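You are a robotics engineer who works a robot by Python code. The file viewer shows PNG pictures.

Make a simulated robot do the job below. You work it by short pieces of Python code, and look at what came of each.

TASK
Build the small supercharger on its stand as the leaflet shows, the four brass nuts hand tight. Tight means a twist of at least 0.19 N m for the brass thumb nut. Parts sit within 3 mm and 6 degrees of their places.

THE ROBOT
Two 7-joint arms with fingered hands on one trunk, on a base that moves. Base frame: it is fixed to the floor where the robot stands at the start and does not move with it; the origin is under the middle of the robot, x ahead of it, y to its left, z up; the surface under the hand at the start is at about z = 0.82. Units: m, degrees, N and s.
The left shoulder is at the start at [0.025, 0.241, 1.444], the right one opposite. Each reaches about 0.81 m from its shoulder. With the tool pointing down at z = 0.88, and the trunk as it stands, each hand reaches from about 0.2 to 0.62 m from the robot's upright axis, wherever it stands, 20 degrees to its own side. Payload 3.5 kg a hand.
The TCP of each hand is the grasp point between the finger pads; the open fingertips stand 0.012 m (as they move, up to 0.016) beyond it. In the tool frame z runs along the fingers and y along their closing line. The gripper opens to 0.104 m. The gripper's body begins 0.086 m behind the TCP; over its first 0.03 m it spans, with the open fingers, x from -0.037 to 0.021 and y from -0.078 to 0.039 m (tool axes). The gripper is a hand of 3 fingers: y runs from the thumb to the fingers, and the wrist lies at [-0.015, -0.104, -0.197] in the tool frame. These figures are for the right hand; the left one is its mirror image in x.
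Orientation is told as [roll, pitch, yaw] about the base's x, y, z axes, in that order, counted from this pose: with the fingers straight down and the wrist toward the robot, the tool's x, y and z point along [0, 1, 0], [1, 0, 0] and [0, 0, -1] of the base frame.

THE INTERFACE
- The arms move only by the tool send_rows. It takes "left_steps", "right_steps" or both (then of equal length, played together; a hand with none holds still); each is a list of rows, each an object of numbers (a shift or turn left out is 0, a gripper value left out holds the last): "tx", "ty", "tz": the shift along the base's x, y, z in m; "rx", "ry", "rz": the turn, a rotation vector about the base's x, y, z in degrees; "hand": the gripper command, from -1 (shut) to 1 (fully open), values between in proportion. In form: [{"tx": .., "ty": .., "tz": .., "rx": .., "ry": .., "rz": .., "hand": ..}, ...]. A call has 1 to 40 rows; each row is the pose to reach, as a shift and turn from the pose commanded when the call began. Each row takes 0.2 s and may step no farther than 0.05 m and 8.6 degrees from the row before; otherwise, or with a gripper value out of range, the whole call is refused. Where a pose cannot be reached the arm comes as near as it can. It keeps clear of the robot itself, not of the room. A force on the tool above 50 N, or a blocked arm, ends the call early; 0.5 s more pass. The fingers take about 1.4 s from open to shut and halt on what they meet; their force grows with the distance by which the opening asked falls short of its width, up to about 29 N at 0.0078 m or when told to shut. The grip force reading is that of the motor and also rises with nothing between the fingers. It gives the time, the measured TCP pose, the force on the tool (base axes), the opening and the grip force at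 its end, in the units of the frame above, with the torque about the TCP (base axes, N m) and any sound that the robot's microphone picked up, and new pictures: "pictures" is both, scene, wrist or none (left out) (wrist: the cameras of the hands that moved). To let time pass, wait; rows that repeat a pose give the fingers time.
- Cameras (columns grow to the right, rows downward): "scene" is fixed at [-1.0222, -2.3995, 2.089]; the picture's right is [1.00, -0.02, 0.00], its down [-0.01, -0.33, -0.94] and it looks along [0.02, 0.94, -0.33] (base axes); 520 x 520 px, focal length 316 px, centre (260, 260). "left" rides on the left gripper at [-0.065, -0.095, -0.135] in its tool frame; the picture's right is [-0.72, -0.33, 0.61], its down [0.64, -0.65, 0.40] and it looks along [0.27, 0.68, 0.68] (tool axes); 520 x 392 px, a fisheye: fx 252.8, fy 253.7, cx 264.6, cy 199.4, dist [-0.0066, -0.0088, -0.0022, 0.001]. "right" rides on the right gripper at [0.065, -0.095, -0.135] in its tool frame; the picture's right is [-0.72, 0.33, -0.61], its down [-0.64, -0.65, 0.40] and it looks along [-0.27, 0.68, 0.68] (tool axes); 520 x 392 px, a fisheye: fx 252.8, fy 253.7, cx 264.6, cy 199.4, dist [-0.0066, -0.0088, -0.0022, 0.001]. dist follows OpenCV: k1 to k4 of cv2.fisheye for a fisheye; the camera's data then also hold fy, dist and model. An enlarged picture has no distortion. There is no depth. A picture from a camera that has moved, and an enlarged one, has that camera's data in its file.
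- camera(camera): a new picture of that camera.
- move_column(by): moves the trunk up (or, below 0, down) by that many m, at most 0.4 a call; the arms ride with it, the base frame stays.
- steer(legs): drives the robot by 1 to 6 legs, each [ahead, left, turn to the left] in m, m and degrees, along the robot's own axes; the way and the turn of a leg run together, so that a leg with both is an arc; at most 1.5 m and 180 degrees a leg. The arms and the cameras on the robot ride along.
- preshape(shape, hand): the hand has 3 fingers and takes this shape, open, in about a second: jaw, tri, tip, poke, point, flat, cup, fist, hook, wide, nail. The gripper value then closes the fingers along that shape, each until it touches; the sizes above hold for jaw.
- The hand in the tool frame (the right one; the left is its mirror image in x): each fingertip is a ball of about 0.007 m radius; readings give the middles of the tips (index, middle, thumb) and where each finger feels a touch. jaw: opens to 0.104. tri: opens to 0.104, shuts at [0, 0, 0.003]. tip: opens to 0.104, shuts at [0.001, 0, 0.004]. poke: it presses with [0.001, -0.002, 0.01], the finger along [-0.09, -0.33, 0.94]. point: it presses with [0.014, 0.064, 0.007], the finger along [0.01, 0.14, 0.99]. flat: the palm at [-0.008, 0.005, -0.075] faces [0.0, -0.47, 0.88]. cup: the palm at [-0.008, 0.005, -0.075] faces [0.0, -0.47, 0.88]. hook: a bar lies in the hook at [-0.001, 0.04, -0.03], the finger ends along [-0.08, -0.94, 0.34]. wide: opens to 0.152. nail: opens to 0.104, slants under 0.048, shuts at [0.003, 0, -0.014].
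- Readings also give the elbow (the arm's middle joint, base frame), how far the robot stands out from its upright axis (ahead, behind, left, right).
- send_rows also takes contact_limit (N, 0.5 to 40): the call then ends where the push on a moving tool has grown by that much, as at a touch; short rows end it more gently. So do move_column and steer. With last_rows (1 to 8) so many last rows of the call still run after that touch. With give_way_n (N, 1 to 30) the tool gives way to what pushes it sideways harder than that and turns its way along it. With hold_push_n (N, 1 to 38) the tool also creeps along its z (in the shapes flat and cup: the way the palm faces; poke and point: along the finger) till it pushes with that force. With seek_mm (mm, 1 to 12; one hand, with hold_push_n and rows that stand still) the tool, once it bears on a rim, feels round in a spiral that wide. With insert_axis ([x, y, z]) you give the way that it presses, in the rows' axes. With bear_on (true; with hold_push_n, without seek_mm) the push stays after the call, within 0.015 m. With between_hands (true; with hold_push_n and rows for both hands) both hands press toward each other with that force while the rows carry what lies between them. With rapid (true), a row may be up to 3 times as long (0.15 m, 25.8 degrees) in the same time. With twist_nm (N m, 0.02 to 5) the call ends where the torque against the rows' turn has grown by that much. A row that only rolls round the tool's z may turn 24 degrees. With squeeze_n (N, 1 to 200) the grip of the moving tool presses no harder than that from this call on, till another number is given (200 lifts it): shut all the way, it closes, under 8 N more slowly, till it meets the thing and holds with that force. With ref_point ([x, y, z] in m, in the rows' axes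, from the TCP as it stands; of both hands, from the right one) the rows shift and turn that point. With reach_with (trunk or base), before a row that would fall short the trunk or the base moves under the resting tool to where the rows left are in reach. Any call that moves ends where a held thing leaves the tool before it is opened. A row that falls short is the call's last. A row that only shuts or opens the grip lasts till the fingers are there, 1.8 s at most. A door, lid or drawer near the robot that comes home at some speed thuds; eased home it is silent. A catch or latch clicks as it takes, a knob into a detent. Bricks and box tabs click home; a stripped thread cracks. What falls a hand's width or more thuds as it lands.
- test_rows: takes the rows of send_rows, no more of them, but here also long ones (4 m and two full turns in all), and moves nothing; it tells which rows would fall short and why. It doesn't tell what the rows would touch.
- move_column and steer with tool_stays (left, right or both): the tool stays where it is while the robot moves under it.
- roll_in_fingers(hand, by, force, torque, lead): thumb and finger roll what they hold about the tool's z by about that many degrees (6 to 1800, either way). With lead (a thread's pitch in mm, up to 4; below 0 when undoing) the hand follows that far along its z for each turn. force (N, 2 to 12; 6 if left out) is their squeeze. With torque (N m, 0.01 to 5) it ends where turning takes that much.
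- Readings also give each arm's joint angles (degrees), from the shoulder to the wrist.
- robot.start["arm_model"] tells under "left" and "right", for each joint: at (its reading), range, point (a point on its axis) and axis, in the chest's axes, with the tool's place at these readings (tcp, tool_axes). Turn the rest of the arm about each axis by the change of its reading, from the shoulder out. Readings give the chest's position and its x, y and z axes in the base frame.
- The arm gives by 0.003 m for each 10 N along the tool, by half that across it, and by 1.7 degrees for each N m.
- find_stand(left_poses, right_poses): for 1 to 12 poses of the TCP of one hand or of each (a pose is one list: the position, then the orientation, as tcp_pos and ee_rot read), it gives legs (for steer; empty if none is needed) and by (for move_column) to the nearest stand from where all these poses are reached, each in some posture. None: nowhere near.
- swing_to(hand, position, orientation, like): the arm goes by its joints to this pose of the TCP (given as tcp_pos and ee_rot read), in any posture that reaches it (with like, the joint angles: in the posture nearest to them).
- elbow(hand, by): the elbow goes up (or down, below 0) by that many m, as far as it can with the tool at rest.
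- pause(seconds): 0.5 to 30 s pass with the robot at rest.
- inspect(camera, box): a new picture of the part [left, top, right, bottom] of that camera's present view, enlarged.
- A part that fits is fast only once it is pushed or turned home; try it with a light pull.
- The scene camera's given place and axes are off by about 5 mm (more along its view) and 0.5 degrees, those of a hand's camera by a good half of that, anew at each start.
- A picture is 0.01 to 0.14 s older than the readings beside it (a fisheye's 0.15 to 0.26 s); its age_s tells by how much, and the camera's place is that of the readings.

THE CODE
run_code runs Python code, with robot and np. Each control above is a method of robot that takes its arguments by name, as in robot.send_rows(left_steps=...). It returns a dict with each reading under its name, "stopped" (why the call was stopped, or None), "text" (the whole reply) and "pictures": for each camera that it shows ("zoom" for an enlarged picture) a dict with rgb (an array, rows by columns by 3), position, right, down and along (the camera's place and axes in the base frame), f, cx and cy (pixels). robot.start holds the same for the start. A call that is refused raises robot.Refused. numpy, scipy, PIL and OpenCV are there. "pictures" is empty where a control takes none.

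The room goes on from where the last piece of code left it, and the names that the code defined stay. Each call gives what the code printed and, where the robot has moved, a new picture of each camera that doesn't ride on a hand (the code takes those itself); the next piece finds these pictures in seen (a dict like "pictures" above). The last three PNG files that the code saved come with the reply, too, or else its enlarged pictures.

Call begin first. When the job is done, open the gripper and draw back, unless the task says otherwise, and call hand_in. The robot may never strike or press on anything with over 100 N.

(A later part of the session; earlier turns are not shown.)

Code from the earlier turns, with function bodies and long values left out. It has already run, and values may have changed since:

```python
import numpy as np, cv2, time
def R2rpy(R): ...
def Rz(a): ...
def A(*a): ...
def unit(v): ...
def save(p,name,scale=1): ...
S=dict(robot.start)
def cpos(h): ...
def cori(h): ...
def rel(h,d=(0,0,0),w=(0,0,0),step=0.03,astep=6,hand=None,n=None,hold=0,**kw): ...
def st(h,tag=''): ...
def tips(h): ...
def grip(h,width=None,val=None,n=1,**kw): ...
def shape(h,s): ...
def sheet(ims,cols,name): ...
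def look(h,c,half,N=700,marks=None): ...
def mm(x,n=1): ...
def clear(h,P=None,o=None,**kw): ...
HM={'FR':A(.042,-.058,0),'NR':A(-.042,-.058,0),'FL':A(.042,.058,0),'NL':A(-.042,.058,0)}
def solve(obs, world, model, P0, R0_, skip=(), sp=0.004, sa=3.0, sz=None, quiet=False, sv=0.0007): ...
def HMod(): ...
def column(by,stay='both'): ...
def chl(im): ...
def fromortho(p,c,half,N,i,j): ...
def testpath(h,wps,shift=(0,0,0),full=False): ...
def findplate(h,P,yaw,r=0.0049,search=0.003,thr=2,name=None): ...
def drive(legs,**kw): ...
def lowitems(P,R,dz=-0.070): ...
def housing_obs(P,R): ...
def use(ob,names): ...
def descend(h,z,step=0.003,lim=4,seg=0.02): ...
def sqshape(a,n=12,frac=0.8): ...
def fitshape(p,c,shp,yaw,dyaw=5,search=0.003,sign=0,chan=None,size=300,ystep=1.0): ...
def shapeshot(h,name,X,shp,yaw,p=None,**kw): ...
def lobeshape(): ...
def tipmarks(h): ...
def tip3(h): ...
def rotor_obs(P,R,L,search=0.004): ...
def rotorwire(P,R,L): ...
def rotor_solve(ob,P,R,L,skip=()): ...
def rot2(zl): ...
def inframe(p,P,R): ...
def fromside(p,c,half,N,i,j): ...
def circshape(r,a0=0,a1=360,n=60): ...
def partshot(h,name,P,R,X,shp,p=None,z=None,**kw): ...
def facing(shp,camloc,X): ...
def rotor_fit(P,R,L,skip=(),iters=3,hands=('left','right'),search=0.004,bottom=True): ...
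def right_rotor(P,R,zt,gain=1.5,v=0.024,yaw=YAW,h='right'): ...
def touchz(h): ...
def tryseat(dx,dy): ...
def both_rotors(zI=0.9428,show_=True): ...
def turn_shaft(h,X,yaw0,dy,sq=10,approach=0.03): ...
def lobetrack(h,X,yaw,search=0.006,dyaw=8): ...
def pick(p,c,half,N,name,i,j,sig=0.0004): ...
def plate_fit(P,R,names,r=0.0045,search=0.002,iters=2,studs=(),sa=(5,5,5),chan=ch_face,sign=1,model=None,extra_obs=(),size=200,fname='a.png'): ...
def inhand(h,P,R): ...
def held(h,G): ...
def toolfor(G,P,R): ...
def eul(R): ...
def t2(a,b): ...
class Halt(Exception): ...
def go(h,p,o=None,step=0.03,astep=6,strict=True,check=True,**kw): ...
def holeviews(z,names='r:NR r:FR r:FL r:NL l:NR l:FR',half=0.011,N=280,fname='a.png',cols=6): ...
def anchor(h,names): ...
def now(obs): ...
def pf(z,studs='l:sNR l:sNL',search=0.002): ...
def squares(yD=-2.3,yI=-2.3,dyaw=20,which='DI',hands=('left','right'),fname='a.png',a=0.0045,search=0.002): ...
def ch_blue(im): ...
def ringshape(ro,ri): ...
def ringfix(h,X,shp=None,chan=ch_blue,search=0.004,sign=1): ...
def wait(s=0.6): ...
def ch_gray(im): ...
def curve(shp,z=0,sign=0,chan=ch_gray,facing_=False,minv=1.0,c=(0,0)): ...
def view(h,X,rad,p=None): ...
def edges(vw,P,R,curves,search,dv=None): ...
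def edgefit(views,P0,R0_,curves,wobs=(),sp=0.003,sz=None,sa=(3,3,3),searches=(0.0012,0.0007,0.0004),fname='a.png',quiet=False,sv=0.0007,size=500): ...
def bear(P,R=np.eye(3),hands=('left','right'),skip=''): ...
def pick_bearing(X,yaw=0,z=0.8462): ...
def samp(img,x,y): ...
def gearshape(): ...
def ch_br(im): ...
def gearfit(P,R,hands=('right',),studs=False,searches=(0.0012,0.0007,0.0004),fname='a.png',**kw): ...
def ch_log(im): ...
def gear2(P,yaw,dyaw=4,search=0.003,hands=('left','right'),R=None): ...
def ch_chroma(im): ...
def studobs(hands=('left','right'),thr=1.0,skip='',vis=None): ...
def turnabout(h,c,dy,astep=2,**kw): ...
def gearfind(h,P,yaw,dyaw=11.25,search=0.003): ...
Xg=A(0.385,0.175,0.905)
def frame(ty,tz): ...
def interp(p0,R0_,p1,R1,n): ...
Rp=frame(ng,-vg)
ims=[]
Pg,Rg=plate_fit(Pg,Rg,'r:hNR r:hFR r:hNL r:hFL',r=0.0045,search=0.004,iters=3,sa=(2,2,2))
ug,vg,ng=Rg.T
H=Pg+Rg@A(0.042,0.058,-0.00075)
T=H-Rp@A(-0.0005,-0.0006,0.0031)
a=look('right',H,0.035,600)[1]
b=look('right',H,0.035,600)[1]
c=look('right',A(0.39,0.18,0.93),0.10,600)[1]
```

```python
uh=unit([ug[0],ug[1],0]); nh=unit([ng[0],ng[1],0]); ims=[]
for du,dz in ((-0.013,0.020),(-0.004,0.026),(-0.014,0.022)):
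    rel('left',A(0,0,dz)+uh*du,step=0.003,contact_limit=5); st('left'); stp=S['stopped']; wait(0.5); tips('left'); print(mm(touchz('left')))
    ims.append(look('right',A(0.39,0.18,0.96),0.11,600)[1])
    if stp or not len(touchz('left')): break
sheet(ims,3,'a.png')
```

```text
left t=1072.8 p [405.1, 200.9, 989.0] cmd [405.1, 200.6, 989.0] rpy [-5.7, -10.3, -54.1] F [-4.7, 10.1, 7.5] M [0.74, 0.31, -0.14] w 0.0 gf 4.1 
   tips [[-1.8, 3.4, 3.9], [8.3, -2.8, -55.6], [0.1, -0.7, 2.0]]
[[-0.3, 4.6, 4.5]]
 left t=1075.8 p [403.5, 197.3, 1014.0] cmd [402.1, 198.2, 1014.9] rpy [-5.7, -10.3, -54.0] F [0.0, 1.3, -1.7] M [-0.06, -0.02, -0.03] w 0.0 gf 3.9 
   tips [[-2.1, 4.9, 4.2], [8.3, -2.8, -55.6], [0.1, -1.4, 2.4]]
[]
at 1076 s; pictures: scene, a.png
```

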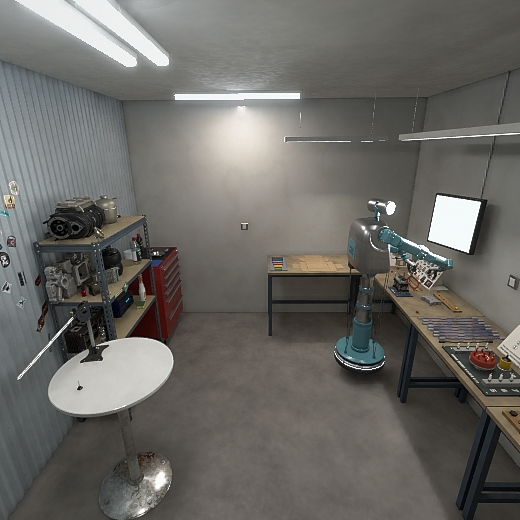

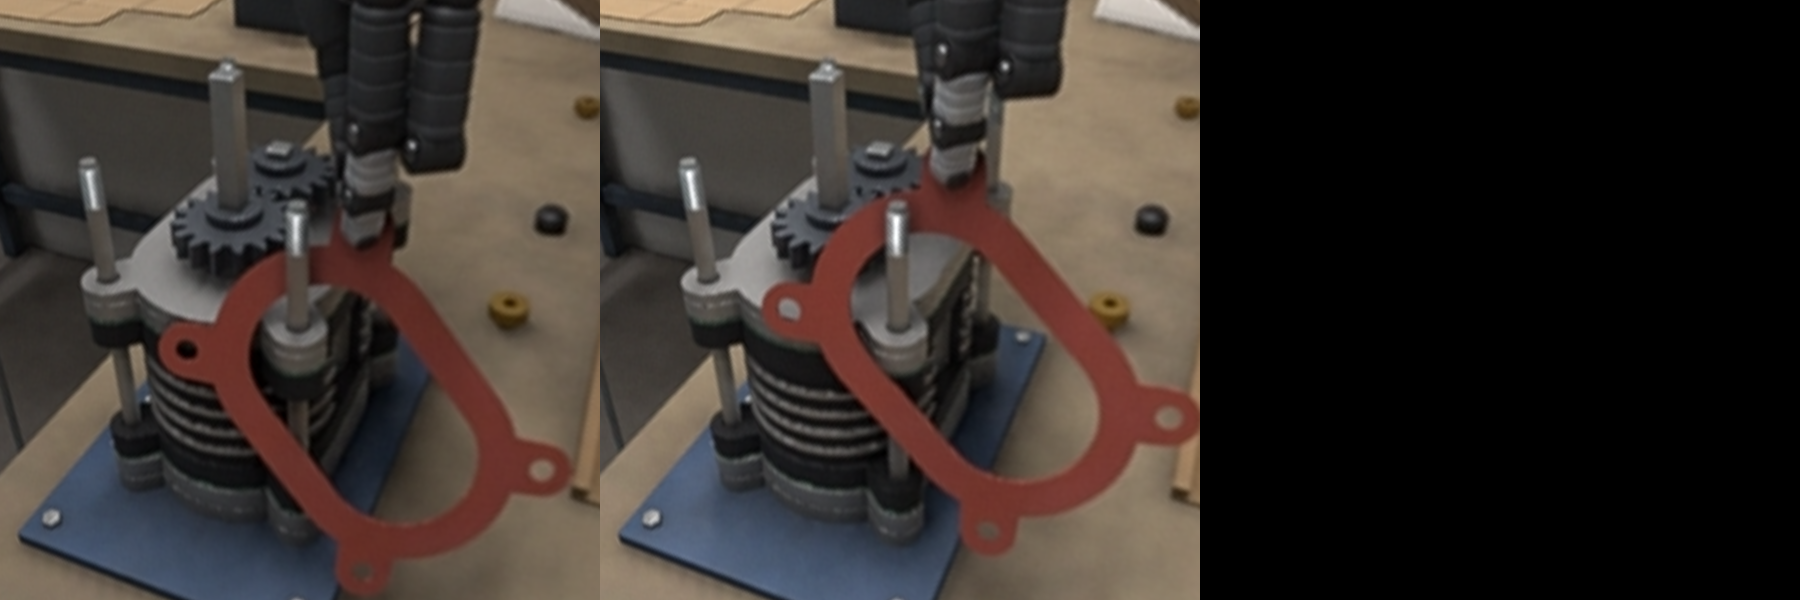

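```python
ims=[]
for du,dz in ((-0.012,0.006),(-0.010,0.016)):
    rel('left',A(0,0,dz)+uh*du,step=0.003,contact_limit=5); st('left'); stp=S['stopped']; wait(0.5); tips('left'); print(mm(touchz('left')))
    ims.append(look('right',A(0.39,0.18,0.97),0.11,700)[1])
    if stp: break
sheet(ims,2,'a.png')
```

```text
left t=1077.8 p [393.3, 192.8, 1019.5] cmd [392.4, 191.6, 1020.7] rpy [-5.6, -10.2, -54.0] F [-0.4, 2.6, -1.3] M [0.0, 0.0, 0.01] w 0.0 gf 4.1 
   tips [[-2.1, 3.2, 2.9], [7.9, -2.8, -54.4], [2.7, -4.3, 2.9]]
[]
 left t=1080.0 p [383.4, 185.8, 1035.8] cmd [384.0, 185.9, 1036.5] rpy [-5.6, -10.3, -54.1] F [-0.1, -0.9, -0.5] M [0.04, -0.02, 0.01] w 0.0 gf 4.2 
   tips [[-2.1, 3.2, 2.9], [8.4, -2.7, -54.3], [3.0, -2.7, 1.4]]
[]
at 1081 s; pictures: scene, a.png
```

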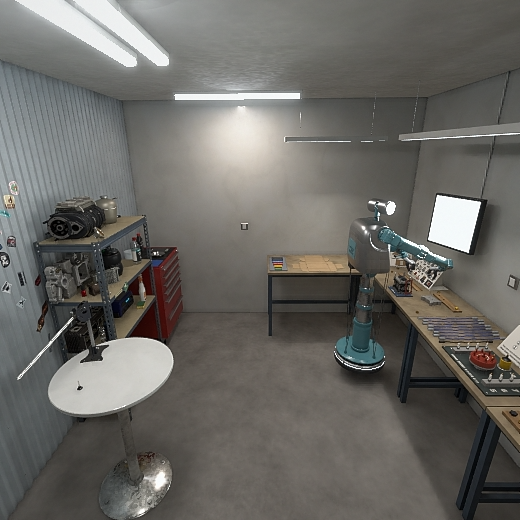

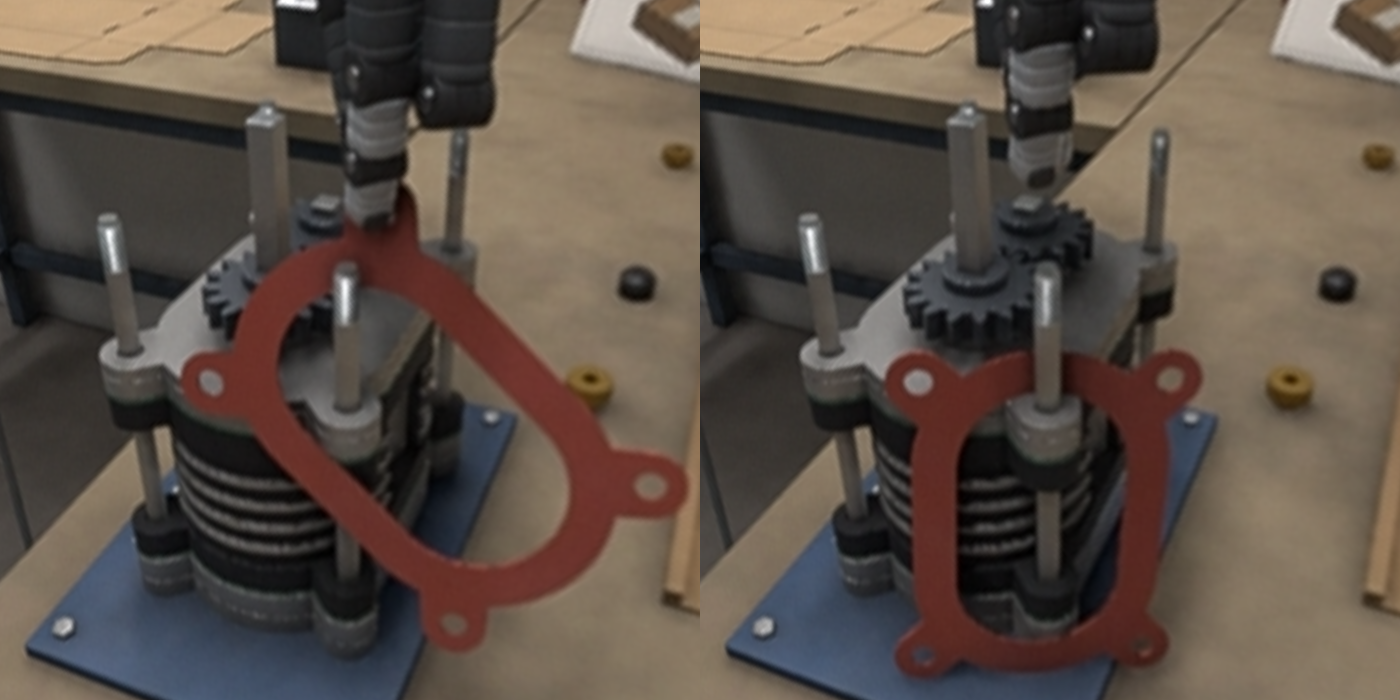

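```python
go('left',[0.40,0.22,1.08],step=0.015); go('left',[0.47,0.36,1.10],[0,10,-65]); wait(0.5)
pr1,a=look('right',Xg,0.10,800,[list(Pg+Rg@v) for v in HM.values()]); save(a,'b.png')
Pg,Rg=plate_fit(Pg,Rg,'r:hNR r:hFR r:hNL r:hFL',r=0.0045,search=0.005,iters=3,sa=(2,2,2)); print(np.round(Rg,3)); ug,vg,ng=Rg.T
Rj=frame(ug,-ng); T=Pg+Rg@A(0,0.003,-0.00075); print(mm(T),R2rpy(Rj))
for by in (0,-0.1,-0.2):
    print(by,testpath('right',interp(cpos('right'),cori('right'),T+ng*0.09+A(0,0,0.02),Rj,4)+[(T,Rj),(T+A(0,0,0.06),Rj),(T+A(0,0,0.06)+ng*0.05,Rj),(T+A(0,0,0.17)+ng*0.06,Rj)],shift=(0,0,by)))
```

```text
res {'r:hNL': 0.0}
  view err [('right', [0.0, 0.0, 0.0])]
  part [388.17, 178.49, 898.46] rot [79.65  2.74 34.32] sd [2.17, 3.19, 2.72] [1.85 1.84 1.96]
[[ 0.825 -0.062  0.562]
 [ 0.563  0.175 -0.808]
 [-0.048  0.983  0.179]]
[387.6, 179.6, 901.3] [79.64862612  2.73857938 34.32068539]
0 right hand would fall short: row 1, 2, 3, 4, 5, 6, 7, 8 (row 1: the arm is stretched; short by 0.028 m and 23.0 degrees; another posture of the arm reaches the last pose; with reach_with the robot looks for a place from which the rows are in reach)
-0.1 every row is in reach
-0.2 every row is in reach
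at 1084 s; pictures: scene, b.png, a.png
```

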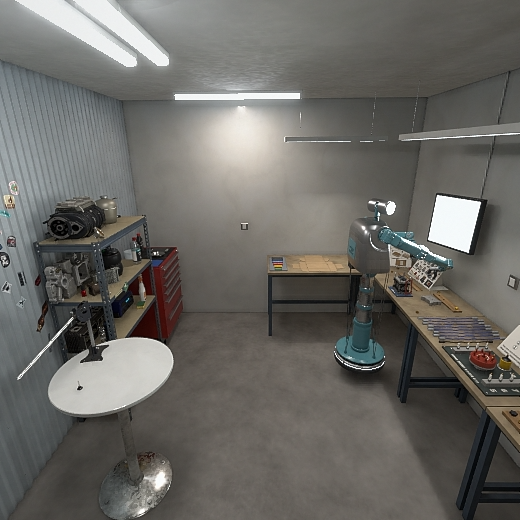

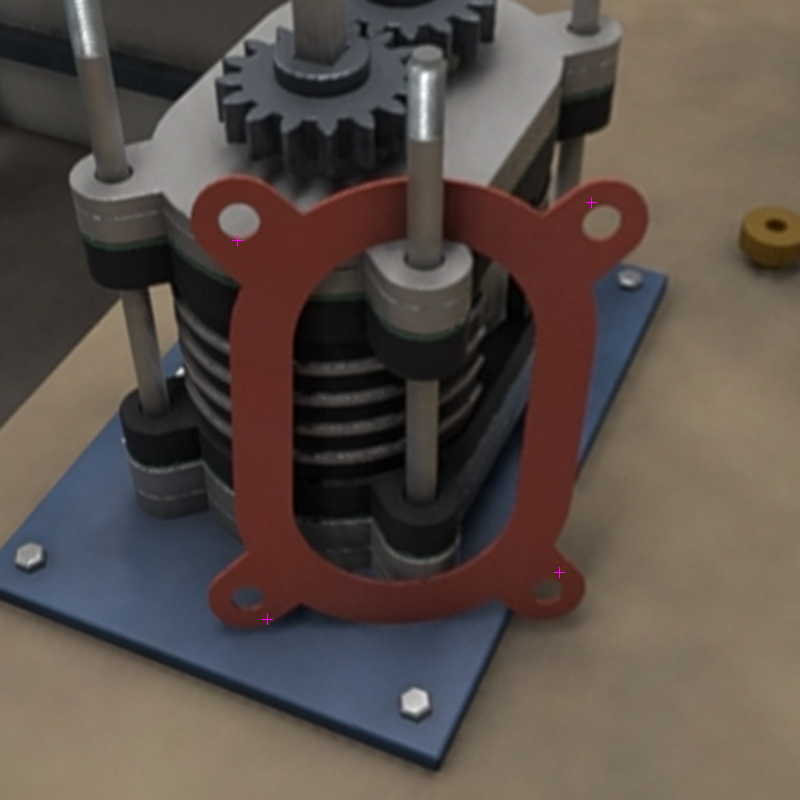

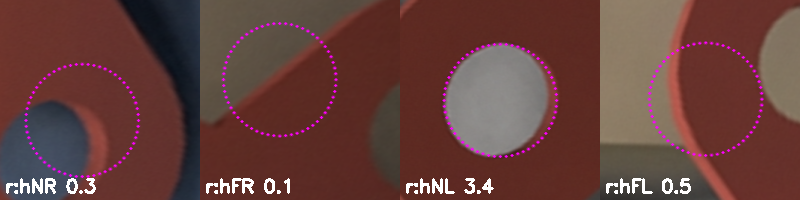

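```python
ob=[pick(pr1,Xg,0.10,800,n,i,j) for n,i,j in (('hNL',239,220),('hFL',602,222),('hNR',247,598),('hFR',547,590))]
Pg,Rg=solve(ob,{},HMod(),A(0.388,0.177,0.895),Rg,sp=0.005,sa=10)
Pg,Rg=plate_fit(Pg,Rg,'r:hNR r:hFR r:hNL r:hFL l:hFL l:hNL',r=0.0045,search=0.002,iters=3,sa=(2,2,2),thr=2); print(np.round(Rg,3)); ug,vg,ng=Rg.T
Rj=frame(ug,-ng); T=Pg+Rg@A(0,0.003,-0.00075); print(mm(T),R2rpy(Rj))
column(-0.13)
shape('right','jaw'); grip('right',val=1,n=2,squeeze_n=4); tips('right')
pre=T+ng*0.07+A(0,0,0.03)
print(testpath('right',interp(cpos('right'),cori('right'),pre+A(0,0,0.06),Rj,4)+[(pre,Rj),(T,Rj)]))
for k,(p_,R_) in enumerate(interp(cpos('right'),cori('right'),pre+A(0,0,0.06),Rj,4)+[(pre,Rj),(T,Rj)]):
    print(k,mm(p_,0),'wrist',mm(p_+R_@A(-.015,-.104,-.197),0),'cam',mm(p_+R_@A(.065,-.095,-.135),0),'thumb',mm(p_+R_@A(0,-.06,0),0),'fing',mm(p_+R_@A(0,.06,0),0),clear('right',p_,R_)[0])
```

```text
res {'r:hNL': 0.1, 'r:hFL': 0.2, 'r:hNR': 0.2, 'r:hFR': 0.2}
  view err [('right', [0.0, 0.0, -0.0])]
  part [387.37, 175.81, 895.99] rot [80.48  3.63 26.31] sd [0.98, 1.64, 1.65] [0.67 0.5  0.83]
  res {'r:hNR': 0.2, 'r:hFR': 0.2, 'r:hNL': 0.1, 'r:hFL': 0.1}
  view err [('right', [0.0, -0.0, 0.0])]
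  part [387.16, 175.72, 895.65] rot [80.38  3.5  25.96] sd [0.78, 0.94, 0.94] [0.27 0.2  0.33]
[[ 0.897 -0.019  0.441]
 [ 0.437  0.177 -0.882]
 [-0.061  0.984  0.167]]
[386.8, 176.9, 898.5] [80.37974995  3.50445679 25.96320525]
chest [0.0195, 0.1674, 1.3116]
   tips [[5.1, 54.9, 3.6], [-10.9, 59.3, 4.6], [-0.1, -59.9, 1.5]]
every row is in reach
0 [494.0, 88.0, 1018.0] wrist [551.0, -75.0, 1158.0] cam [458.0, -42.0, 1133.0] thumb [484.0, 32.0, 1000.0] fing [504.0, 145.0, 1035.0] (116, 'fing', 'FR')
1 [468.0, 97.0, 1012.0] wrist [524.0, -95.0, 1110.0] cam [440.0, -39.0, 1121.0] thumb [439.0, 48.0, 994.0] fing [498.0, 147.0, 1029.0] (109, 'fing', 'FR')
2 [443.0, 106.0, 1006.0] wrist [476.0, -107.0, 1063.0] cam [418.0, -37.0, 1107.0] thumb [398.0, 67.0, 996.0] fing [488.0, 145.0, 1016.0] (97, 'fing', 'FR')
3 [418.0, 115.0, 1000.0] wrist [411.0, -107.0, 1025.0] cam [391.0, -34.0, 1092.0] thumb [364.0, 89.0, 1004.0] fing [471.0, 141.0, 996.0] (81, 'fing', 'FR')
4 [418.0, 115.0, 940.0] wrist [411.0, -107.0, 965.0] cam [391.0, -34.0, 1032.0] thumb [364.0, 89.0, 944.0] fing [471.0, 141.0, 936.0] (81, 'fing', 'FR')
5 [387.0, 177.0, 898.0] wrist [381.0, -45.0, 923.0] cam [360.0, 28.0, 991.0] thumb [333.0, 151.0, 902.0] fing [441.0, 203.0, 895.0] (36, 'fing', 'FR')
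at 1088 s; pictures: scene, a.png
```

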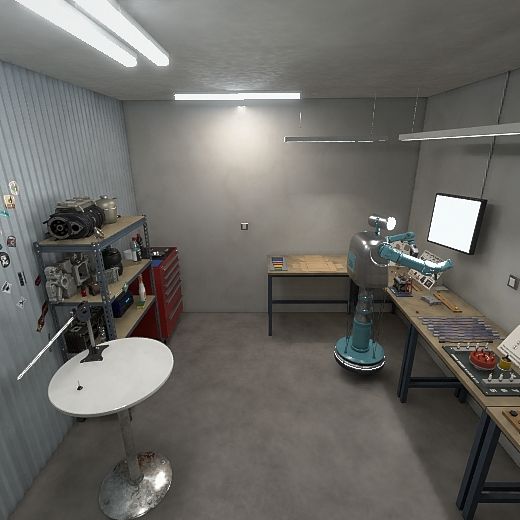

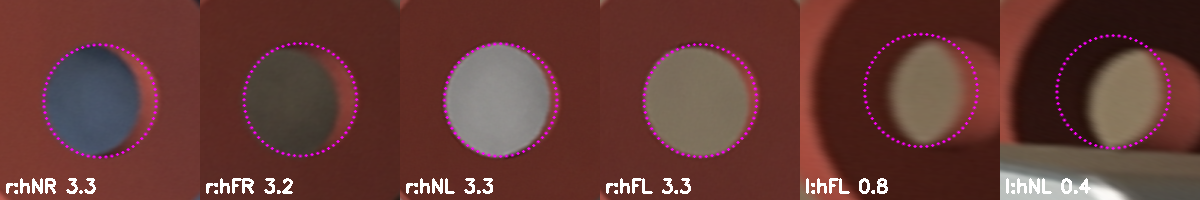

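```python
go('right',pre+A(0,0,0.06),Rj,step=0.02,astep=5); go('right',pre,step=0.015); go('right',T+ng*0.025,step=0.006,contact_limit=4); wait(0.5); st('right'); print(S['right_elbow'])
Pg,Rg=plate_fit(Pg,Rg,'r:hNR r:hFR r:hNL r:hFL',r=0.0045,search=0.002,iters=3,sa=(1,1,1),thr=2); ug,vg,ng=Rg.T
sheet([look('right',Pg,0.09,700,tip3('right'))[1],look('left',Pg,0.09,700,tip3('right'))[1]],2,'b.png')
```

```text
right t=1100.1 p [398.8, 155.2, 902.1] cmd [398.0, 155.0, 902.4] rpy [80.4, 3.3, 26.0] F [0.1, -0.2, 0.2] M [0.01, -0.01, -0.01] w 0.0975 gf 0.1 
[0.1774, -0.1847, 1.061]
  res {'r:hNR': 0.0, 'r:hNL': 0.0, 'r:hFL': 0.0}
  view err [('right', [0.0, 0.0, 0.0])]
  part [387.09, 175.75, 896.09] rot [80.47  3.53 25.79] sd [0.7, 0.76, 0.71] [0.45 0.24 0.44]
at 1103 s; pictures: scene, a.png, b.png
```

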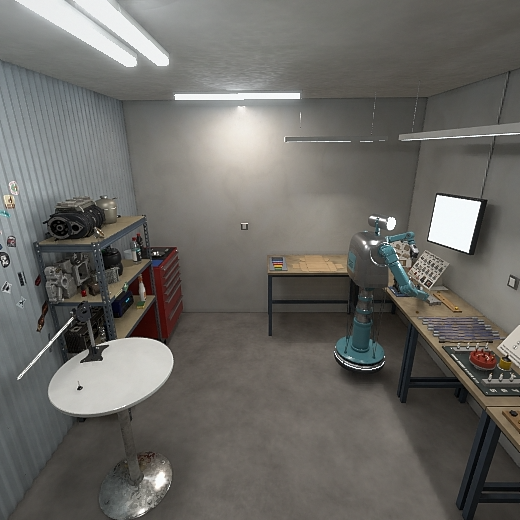

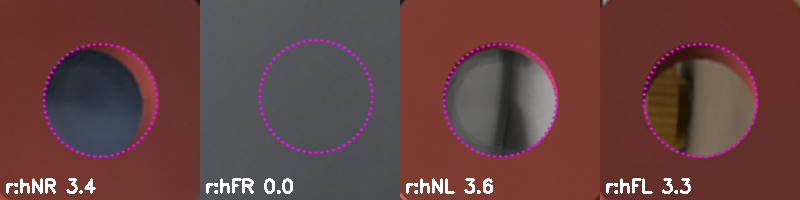

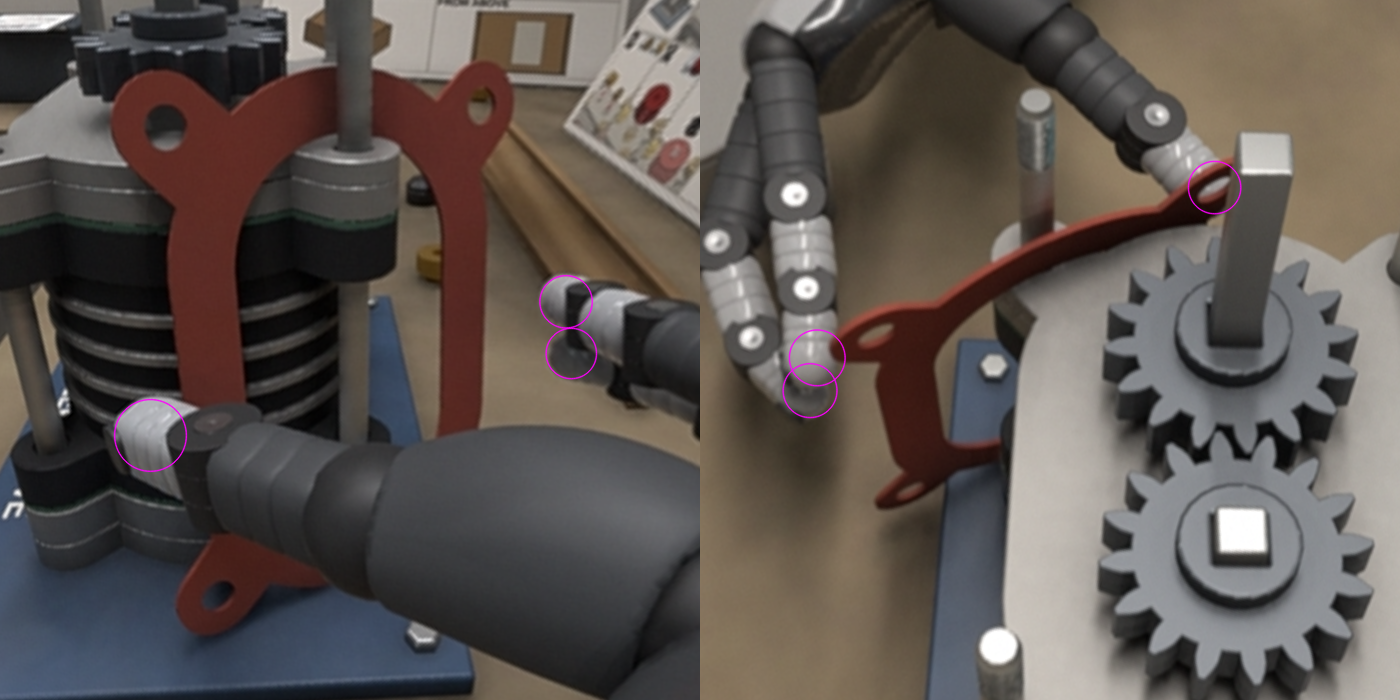

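```python
Rj=frame(ug,-ng); T=Pg+Rg@A(0,0.003,-0.00075)
go('right',T,Rj,step=0.003,contact_limit=4); wait(0.5); st('right')
grip('right',0.088,n=2,squeeze_n=4); grip('right',0.076,n=4,squeeze_n=4); st('right'); tips('right'); print(mm(touchz('right')))
a=look('right',Pg,0.09,600,tip3('right'))[1]
rel('right',A(0,0,0.012)-unit([ng[0],ng[1],0])*0.0015,step=0.002,contact_limit=5); st('right'); wait(0.5); tips('right'); print(mm(touchz('right')))
b=look('right',Pg,0.09,600)[1]; c=look('left',Pg+A(0,0,0.02),0.09,600)[1]; sheet([a,b,c],3,'b.png')
P,R=plate_fit(Pg+A(0,0,0.012),Rg,'r:hNR r:hNL r:hFL',r=0.0045,search=0.004,iters=3,sa=(3,3,3),thr=2); G=inhand('right',P,R); print(mm(G[0]),eul(G[1]@np.array([[0,1,0],[1,0,0],[0,0,-1]]).T))
```

```text
right t=1108.0 p [387.5, 177.4, 899.0] cmd [386.9, 177.0, 898.9] rpy [80.4, 3.4, 25.7] F [0.1, 0.4, 0.5] M [0.0, 0.0, 0.05] w 0.0975 gf 0.0 
 right t=1110.8 p [387.5, 177.4, 899.0] cmd [386.9, 177.0, 898.9] rpy [80.4, 3.4, 25.7] F [0.5, -0.1, -0.3] M [-0.02, -0.02, 0.03] w 0.0771 gf 0.1 
   tips [[6.1, 45.2, 3.4], [-10.6, 45.6, 3.9], [0.3, -46.0, 3.6]]
[]
 right t=1112.5 p [384.9, 179.1, 909.5] cmd [386.0, 178.5, 910.7] rpy [80.4, 3.4, 25.7] F [0.1, -0.1, -1.0] M [-0.03, 0.0, 0.02] w 0.077 gf 0.1 
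   tips [[6.1, 45.2, 3.4], [-10.6, 45.6, 3.9], [0.3, -46.0, 3.6]]
[]
  res {}
  view err []
  part [387.09, 175.75, 908.09] rot [80.47  3.53 25.79] sd [4.0, 4.0, 4.0] [3. 3. 3.]
[-3.0, -0.0, -2.5] [0.04, 0.02, 0.04]
at 1113 s; pictures: scene, b.png, a.png
```

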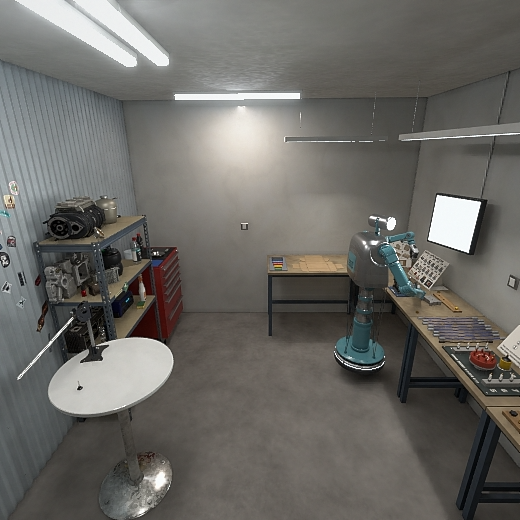

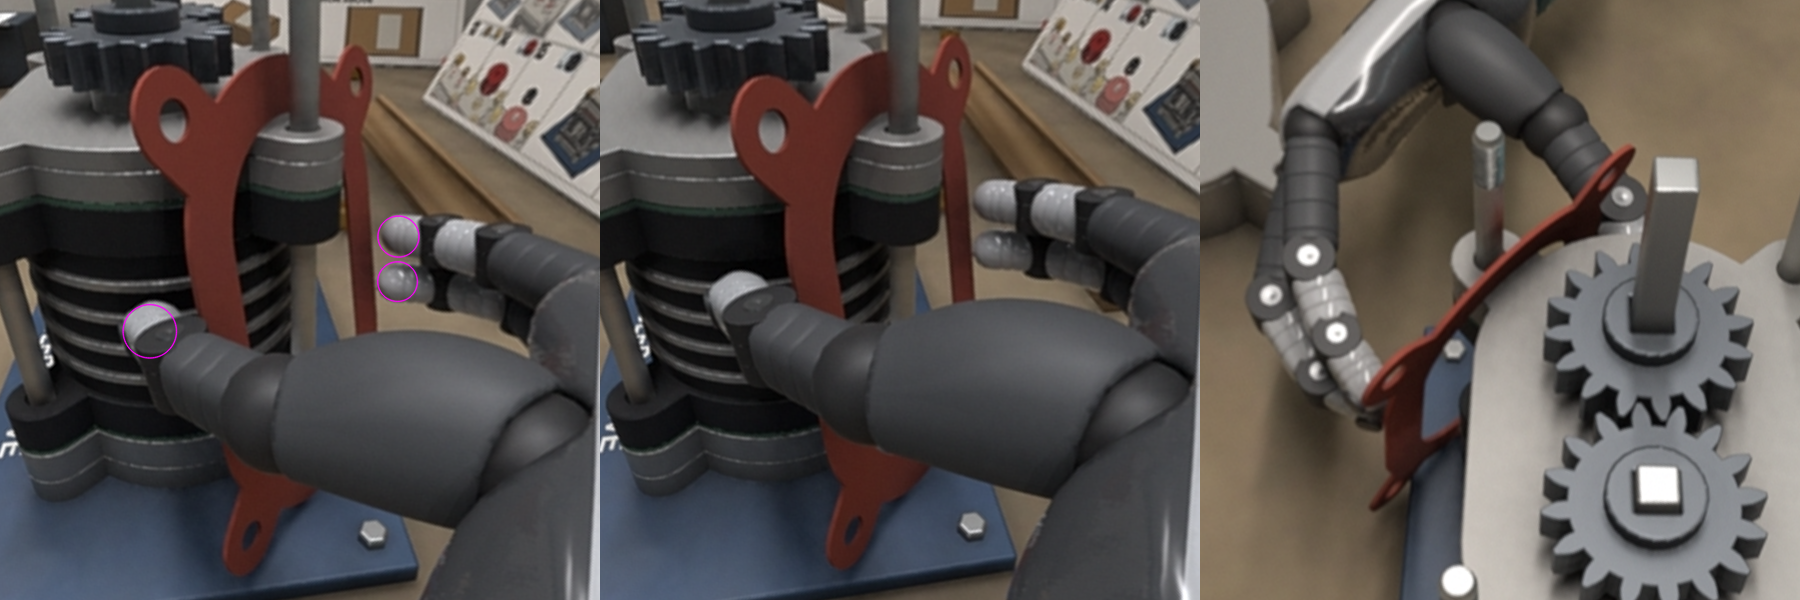

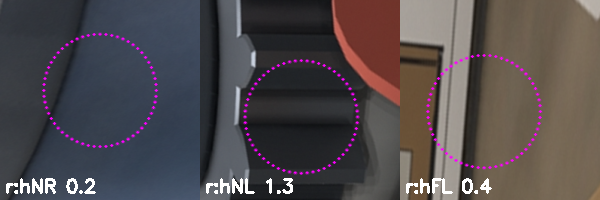

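```python
grip('right',val=1,n=3); rel('right',ng*0.06,step=0.006,contact_limit=5); wait(1.0); st('right')
pr1,a=look('right',Xg,0.10,800); pl1,b=look('left',Xg,0.10,800); sheet([a,b],2,'a.png')
```

```text
right t=1118.2 p [410.2, 124.8, 920.5] cmd [412.0, 125.3, 920.6] rpy [80.4, 3.4, 25.7] F [-0.4, 0.2, 0.6] M [-0.01, 0.0, 0.01] w 0.0972 gf 0.0
at 1119 s; pictures: scene, a.png
```

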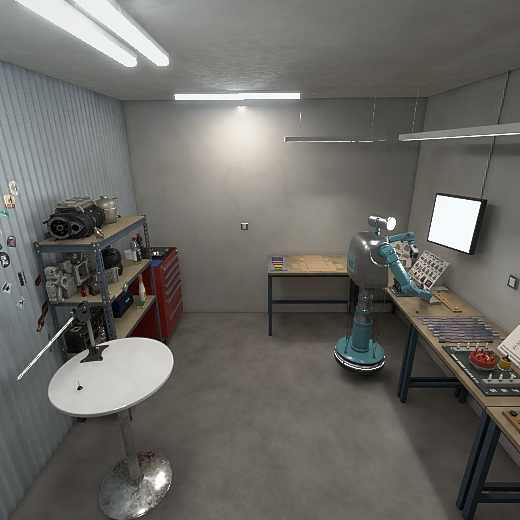

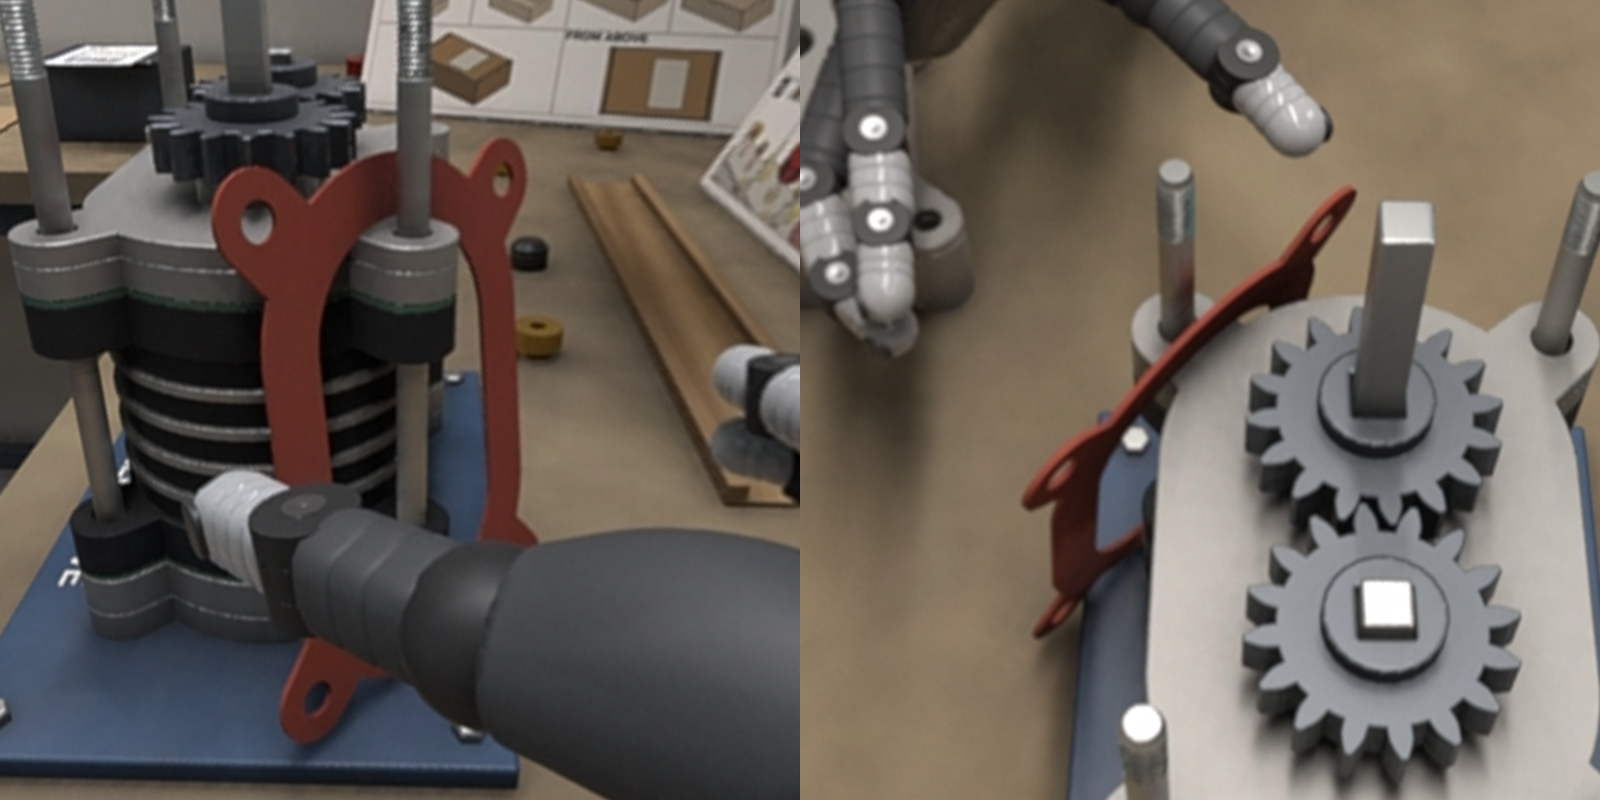

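```python
ob=[pick(pr1,Xg,0.10,800,n,i,j) for n,i,j in (('hNL',257,221),('hFL',503,178),('hNR',319,698))]+[pick(pl1,Xg,0.10,800,n,i,j) for n,i,j in (('hNL',523,228),('hFL',262,474),('hFR',257,610))]
Pg,Rg=solve(ob,{},HMod(),A(0.388,0.177,0.895),Rz(20)@Rg,sp=0.005,sa=15)
Pg,Rg=plate_fit(Pg,Rg,'r:hNR r:hNL r:hFL',r=0.0045,search=0.002,iters=3,sa=(1,1,1),thr=2,extra_obs=ob[3:]); print(np.round(Rg,3)); ug,vg,ng=Rg.T
Rj=frame(ug,-ng); T=Pg+Rg@A(0,0.003,-0.00075+0.0035); print(mm(T),R2rpy(Rj))
pre=T+ng*0.03
print(testpath('right',interp(cpos('right'),cori('right'),T+ng*0.06,Rj,3)+[(T,Rj),(T+A(0,0,0.06),Rj),(T+A(0,0,0.06)+ng*0.05,Rj)]))
for k,(p_,R_) in enumerate([(T+ng*0.06,Rj),(T,Rj)]):
    print(k,mm(p_,0),'wrist',mm(p_+R_@A(-.015,-.104,-.197),0),'body',mm(p_+R_@A(-.037,0,-.1),0),'thumb',mm(p_+R_@A(0,-.06,0),0),'fing',mm(p_+R_@A(0,.06,0),0))
```

```text
res {'r:hNL': 0.5, 'r:hFL': 0.3, 'r:hNR': 0.8, 'l:hNL': 0.4, 'l:hFL': 0.4, 'l:hFR': 0.9}
  view err [('right', [0.5, 0.3, -0.1]), ('left', [-0.6, -0.4, 0.1])]
  part [389.63, 179.31, 895.27] rot [78.85  4.74 46.19] sd [0.63, 0.81, 0.76] [0.41 0.28 0.44]
  res {'r:hNR': 0.6, 'r:hNL': 0.2, 'r:hFL': 0.3, 'l:hNL': 0.1, 'l:hFL': 0.5, 'l:hFR': 1.5}
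  view err [('right', [0.6, 0.5, -0.2]), ('left', [-0.6, -0.5, 0.2])]
  part [389.45, 178.96, 895.4] rot [79.06  5.   46.24] sd [0.6, 0.67, 0.67] [0.24 0.18 0.24]
[[ 0.689 -0.078  0.721]
 [ 0.719  0.193 -0.667]
 [-0.087  0.978  0.189]]
[391.2, 177.7, 898.9] [79.06057494  5.00100634 46.23522594]
right hand would fall short: row 3 (row 3: the arm is stretched; short by 0.003 m and 2.0 degrees; another posture of the arm reaches the last pose; with reach_with the robot looks for a place from which the rows are in reach)
0 [434.0, 138.0, 910.0] wrist [506.0, -71.0, 942.0] body [509.0, 64.0, 893.0] thumb [393.0, 95.0, 915.0] fing [476.0, 181.0, 905.0]
1 [391.0, 178.0, 899.0] wrist [463.0, -31.0, 930.0] body [466.0, 104.0, 882.0] thumb [350.0, 135.0, 904.0] fing [433.0, 221.0, 894.0]
at 1123 s; pictures: scene, a.png
```

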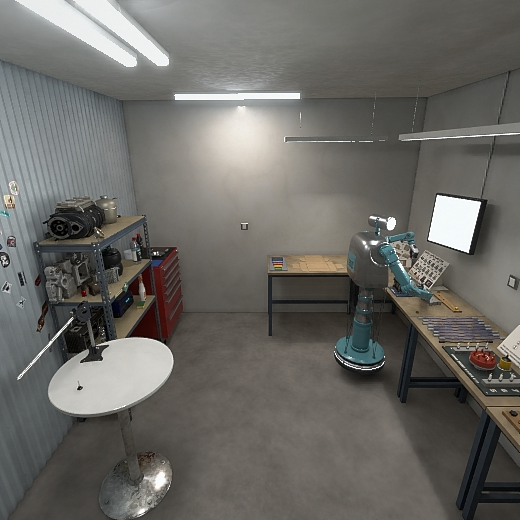

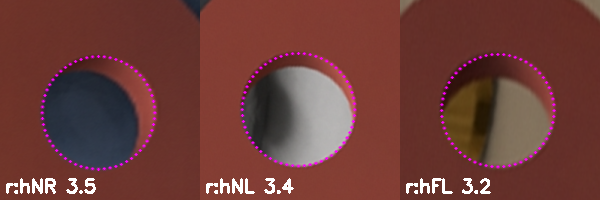

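```python
column(-0.04)
go('right',T+ng*0.04,Rj,step=0.008,astep=3); go('right',T+ng*0.015,step=0.005,contact_limit=4); wait(0.5)
Pg,Rg=plate_fit(Pg,Rg,'r:hNR r:hNL r:hFL',r=0.0045,search=0.002,iters=2,sa=(1,1,1),thr=2); ug,vg,ng=Rg.T
Rj=frame(ug,-ng); T=Pg+Rg@A(0,0.003,-0.00075+0.0035)
go('right',T,Rj,step=0.002,contact_limit=4); wait(0.5); st('right')
grip('right',0.094,n=3,squeeze_n=3); wait(0.5); st('right'); tips('right')
P,R=plate_fit(Pg,Rg,'r:hNR r:hNL r:hFL',r=0.0045,search=0.002,iters=2,sa=(1,1,1),thr=2)
print('tips in gasket frame',[mm(R.T@(np.array(t[:3])-P)) for t in tip3('right')])
sheet([look('right',Pg,0.08,700,tip3('right'))[1],look('left',Pg+A(0,0,0.02),0.08,700,tip3('right'))[1]],2,'b.png')
```

```text
chest [0.0264, 0.1669, 1.2711]
  res {'r:hNR': 0.0, 'r:hNL': 0.0, 'r:hFL': 0.0}
  view err [('right', [0.0, -0.0, 0.0])]
  part [388.42, 178.98, 895.38] rot [79.16  4.92 46.17] sd [0.7, 0.75, 0.71] [0.36 0.35 0.43]
 right t=1135.0 p [391.5, 177.8, 898.6] cmd [390.5, 177.7, 898.8] rpy [79.1, 4.9, 46.0] F [0.0, 0.3, -0.1] M [0.0, 0.01, -0.03] w 0.0972 gf 0.0 
 right t=1136.5 p [391.5, 177.8, 898.6] cmd [390.5, 177.7, 898.8] rpy [79.1, 4.9, 46.0] F [0.2, -0.8, 0.5] M [-0.01, -0.05, 0.0] w 0.0949 gf 0.0 
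   tips [[5.8, 53.8, 4.1], [-10.5, 53.5, 5.0], [0.6, -54.8, 2.9]]
  res {'r:hNR': 0.1, 'r:hNL': 0.1, 'r:hFL': 0.1}
  view err [('right', [-0.0, 0.0, -0.0])]
  part [389.19, 179.25, 896.11] rot [79.25  4.69 47.29] sd [0.7, 0.75, 0.71] [0.32 0.3  0.37]
tips in gasket frame [[53.5, 7.6, -0.6], [53.1, -8.7, -1.5], [-55.2, 3.2, -1.5]]
at 1137 s; pictures: scene, a.png, b.png
```

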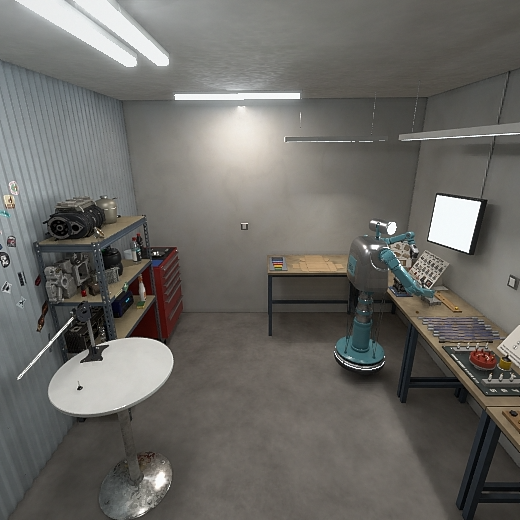

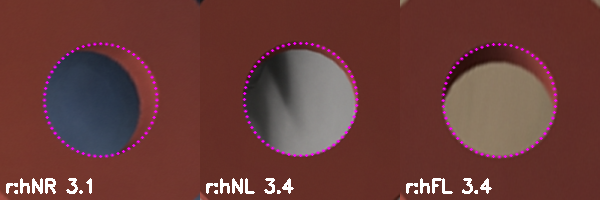

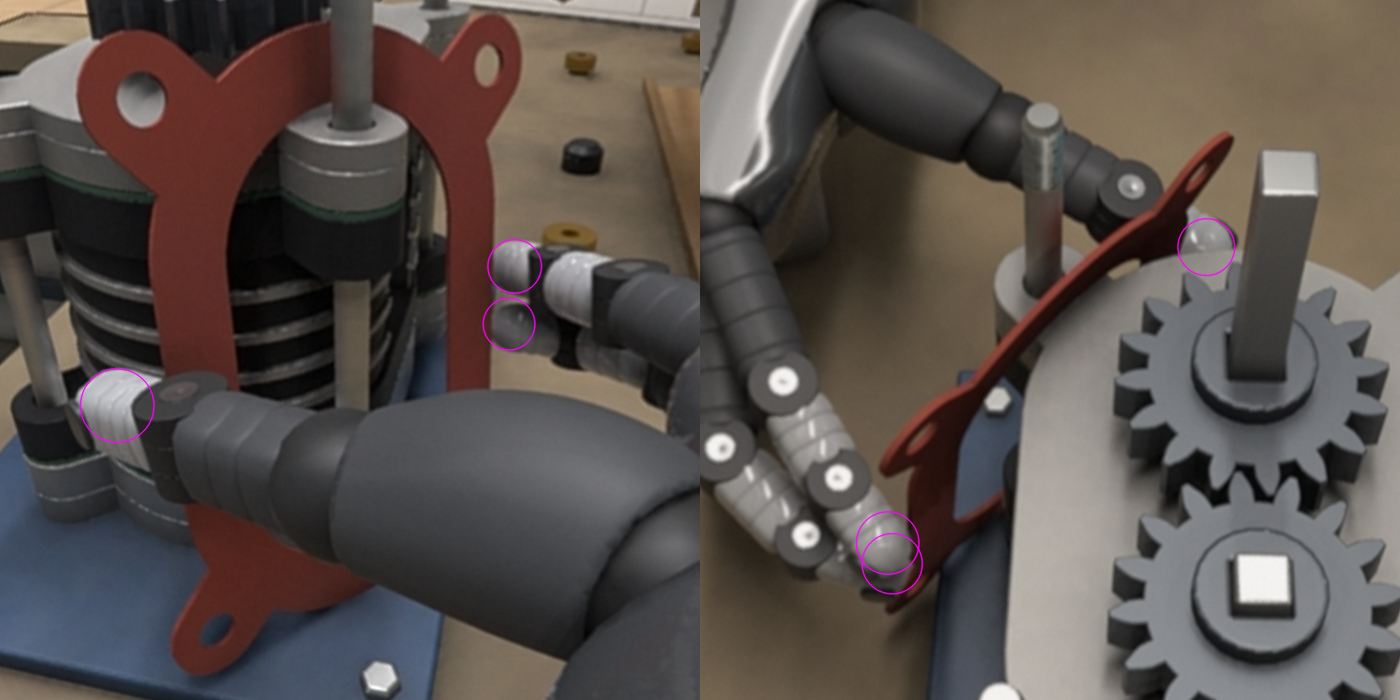

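```python
grip('right',0.083,n=4,squeeze_n=3); wait(0.5); st('right'); tips('right'); print(mm(touchz('right')))
def gstate(P,R,names='r:hNR r:hNL r:hFL',search=0.003):
    P,R=plate_fit(P,R,names,r=0.0045,search=search,iters=3,sa=(3,3,3),thr=2)
    print('tips in gasket frame',[mm(R.T@(np.array(t[:3])-P)) for t in tip3('right')]); return P,R
P,R=gstate(P,R)
sheet([look('right',Pg,0.08,700,tip3('right'))[1],look('left',Pg+A(0,0,0.02),0.08,700,tip3('right'))[1]],2,'b.png')
```

```text
right t=1138.4 p [391.5, 177.8, 898.7] cmd [390.5, 177.7, 898.8] rpy [79.1, 4.9, 46.0] F [0.4, 0.2, 0.3] M [0.04, 0.02, 0.0] w 0.0857 gf 3.3 
   tips [[6.1, 47.7, 5.0], [-12.3, 49.0, 4.0], [-0.5, -48.4, 3.4]]
[]
  res {'r:hNR': 0.0, 'r:hNL': 0.0, 'r:hFL': 0.0}
  view err [('right', [0.0, 0.0, 0.0])]
  part [389.65, 178.52, 896.04] rot [80.02  4.81 47.83] sd [0.7, 0.75, 0.71] [0.34 0.32 0.4 ]
tips in gasket frame [[47.6, 8.2, -2.1], [48.8, -10.2, -0.8], [-48.5, 2.3, -3.2]]
at 1138 s; pictures: scene, a.png, b.png
```

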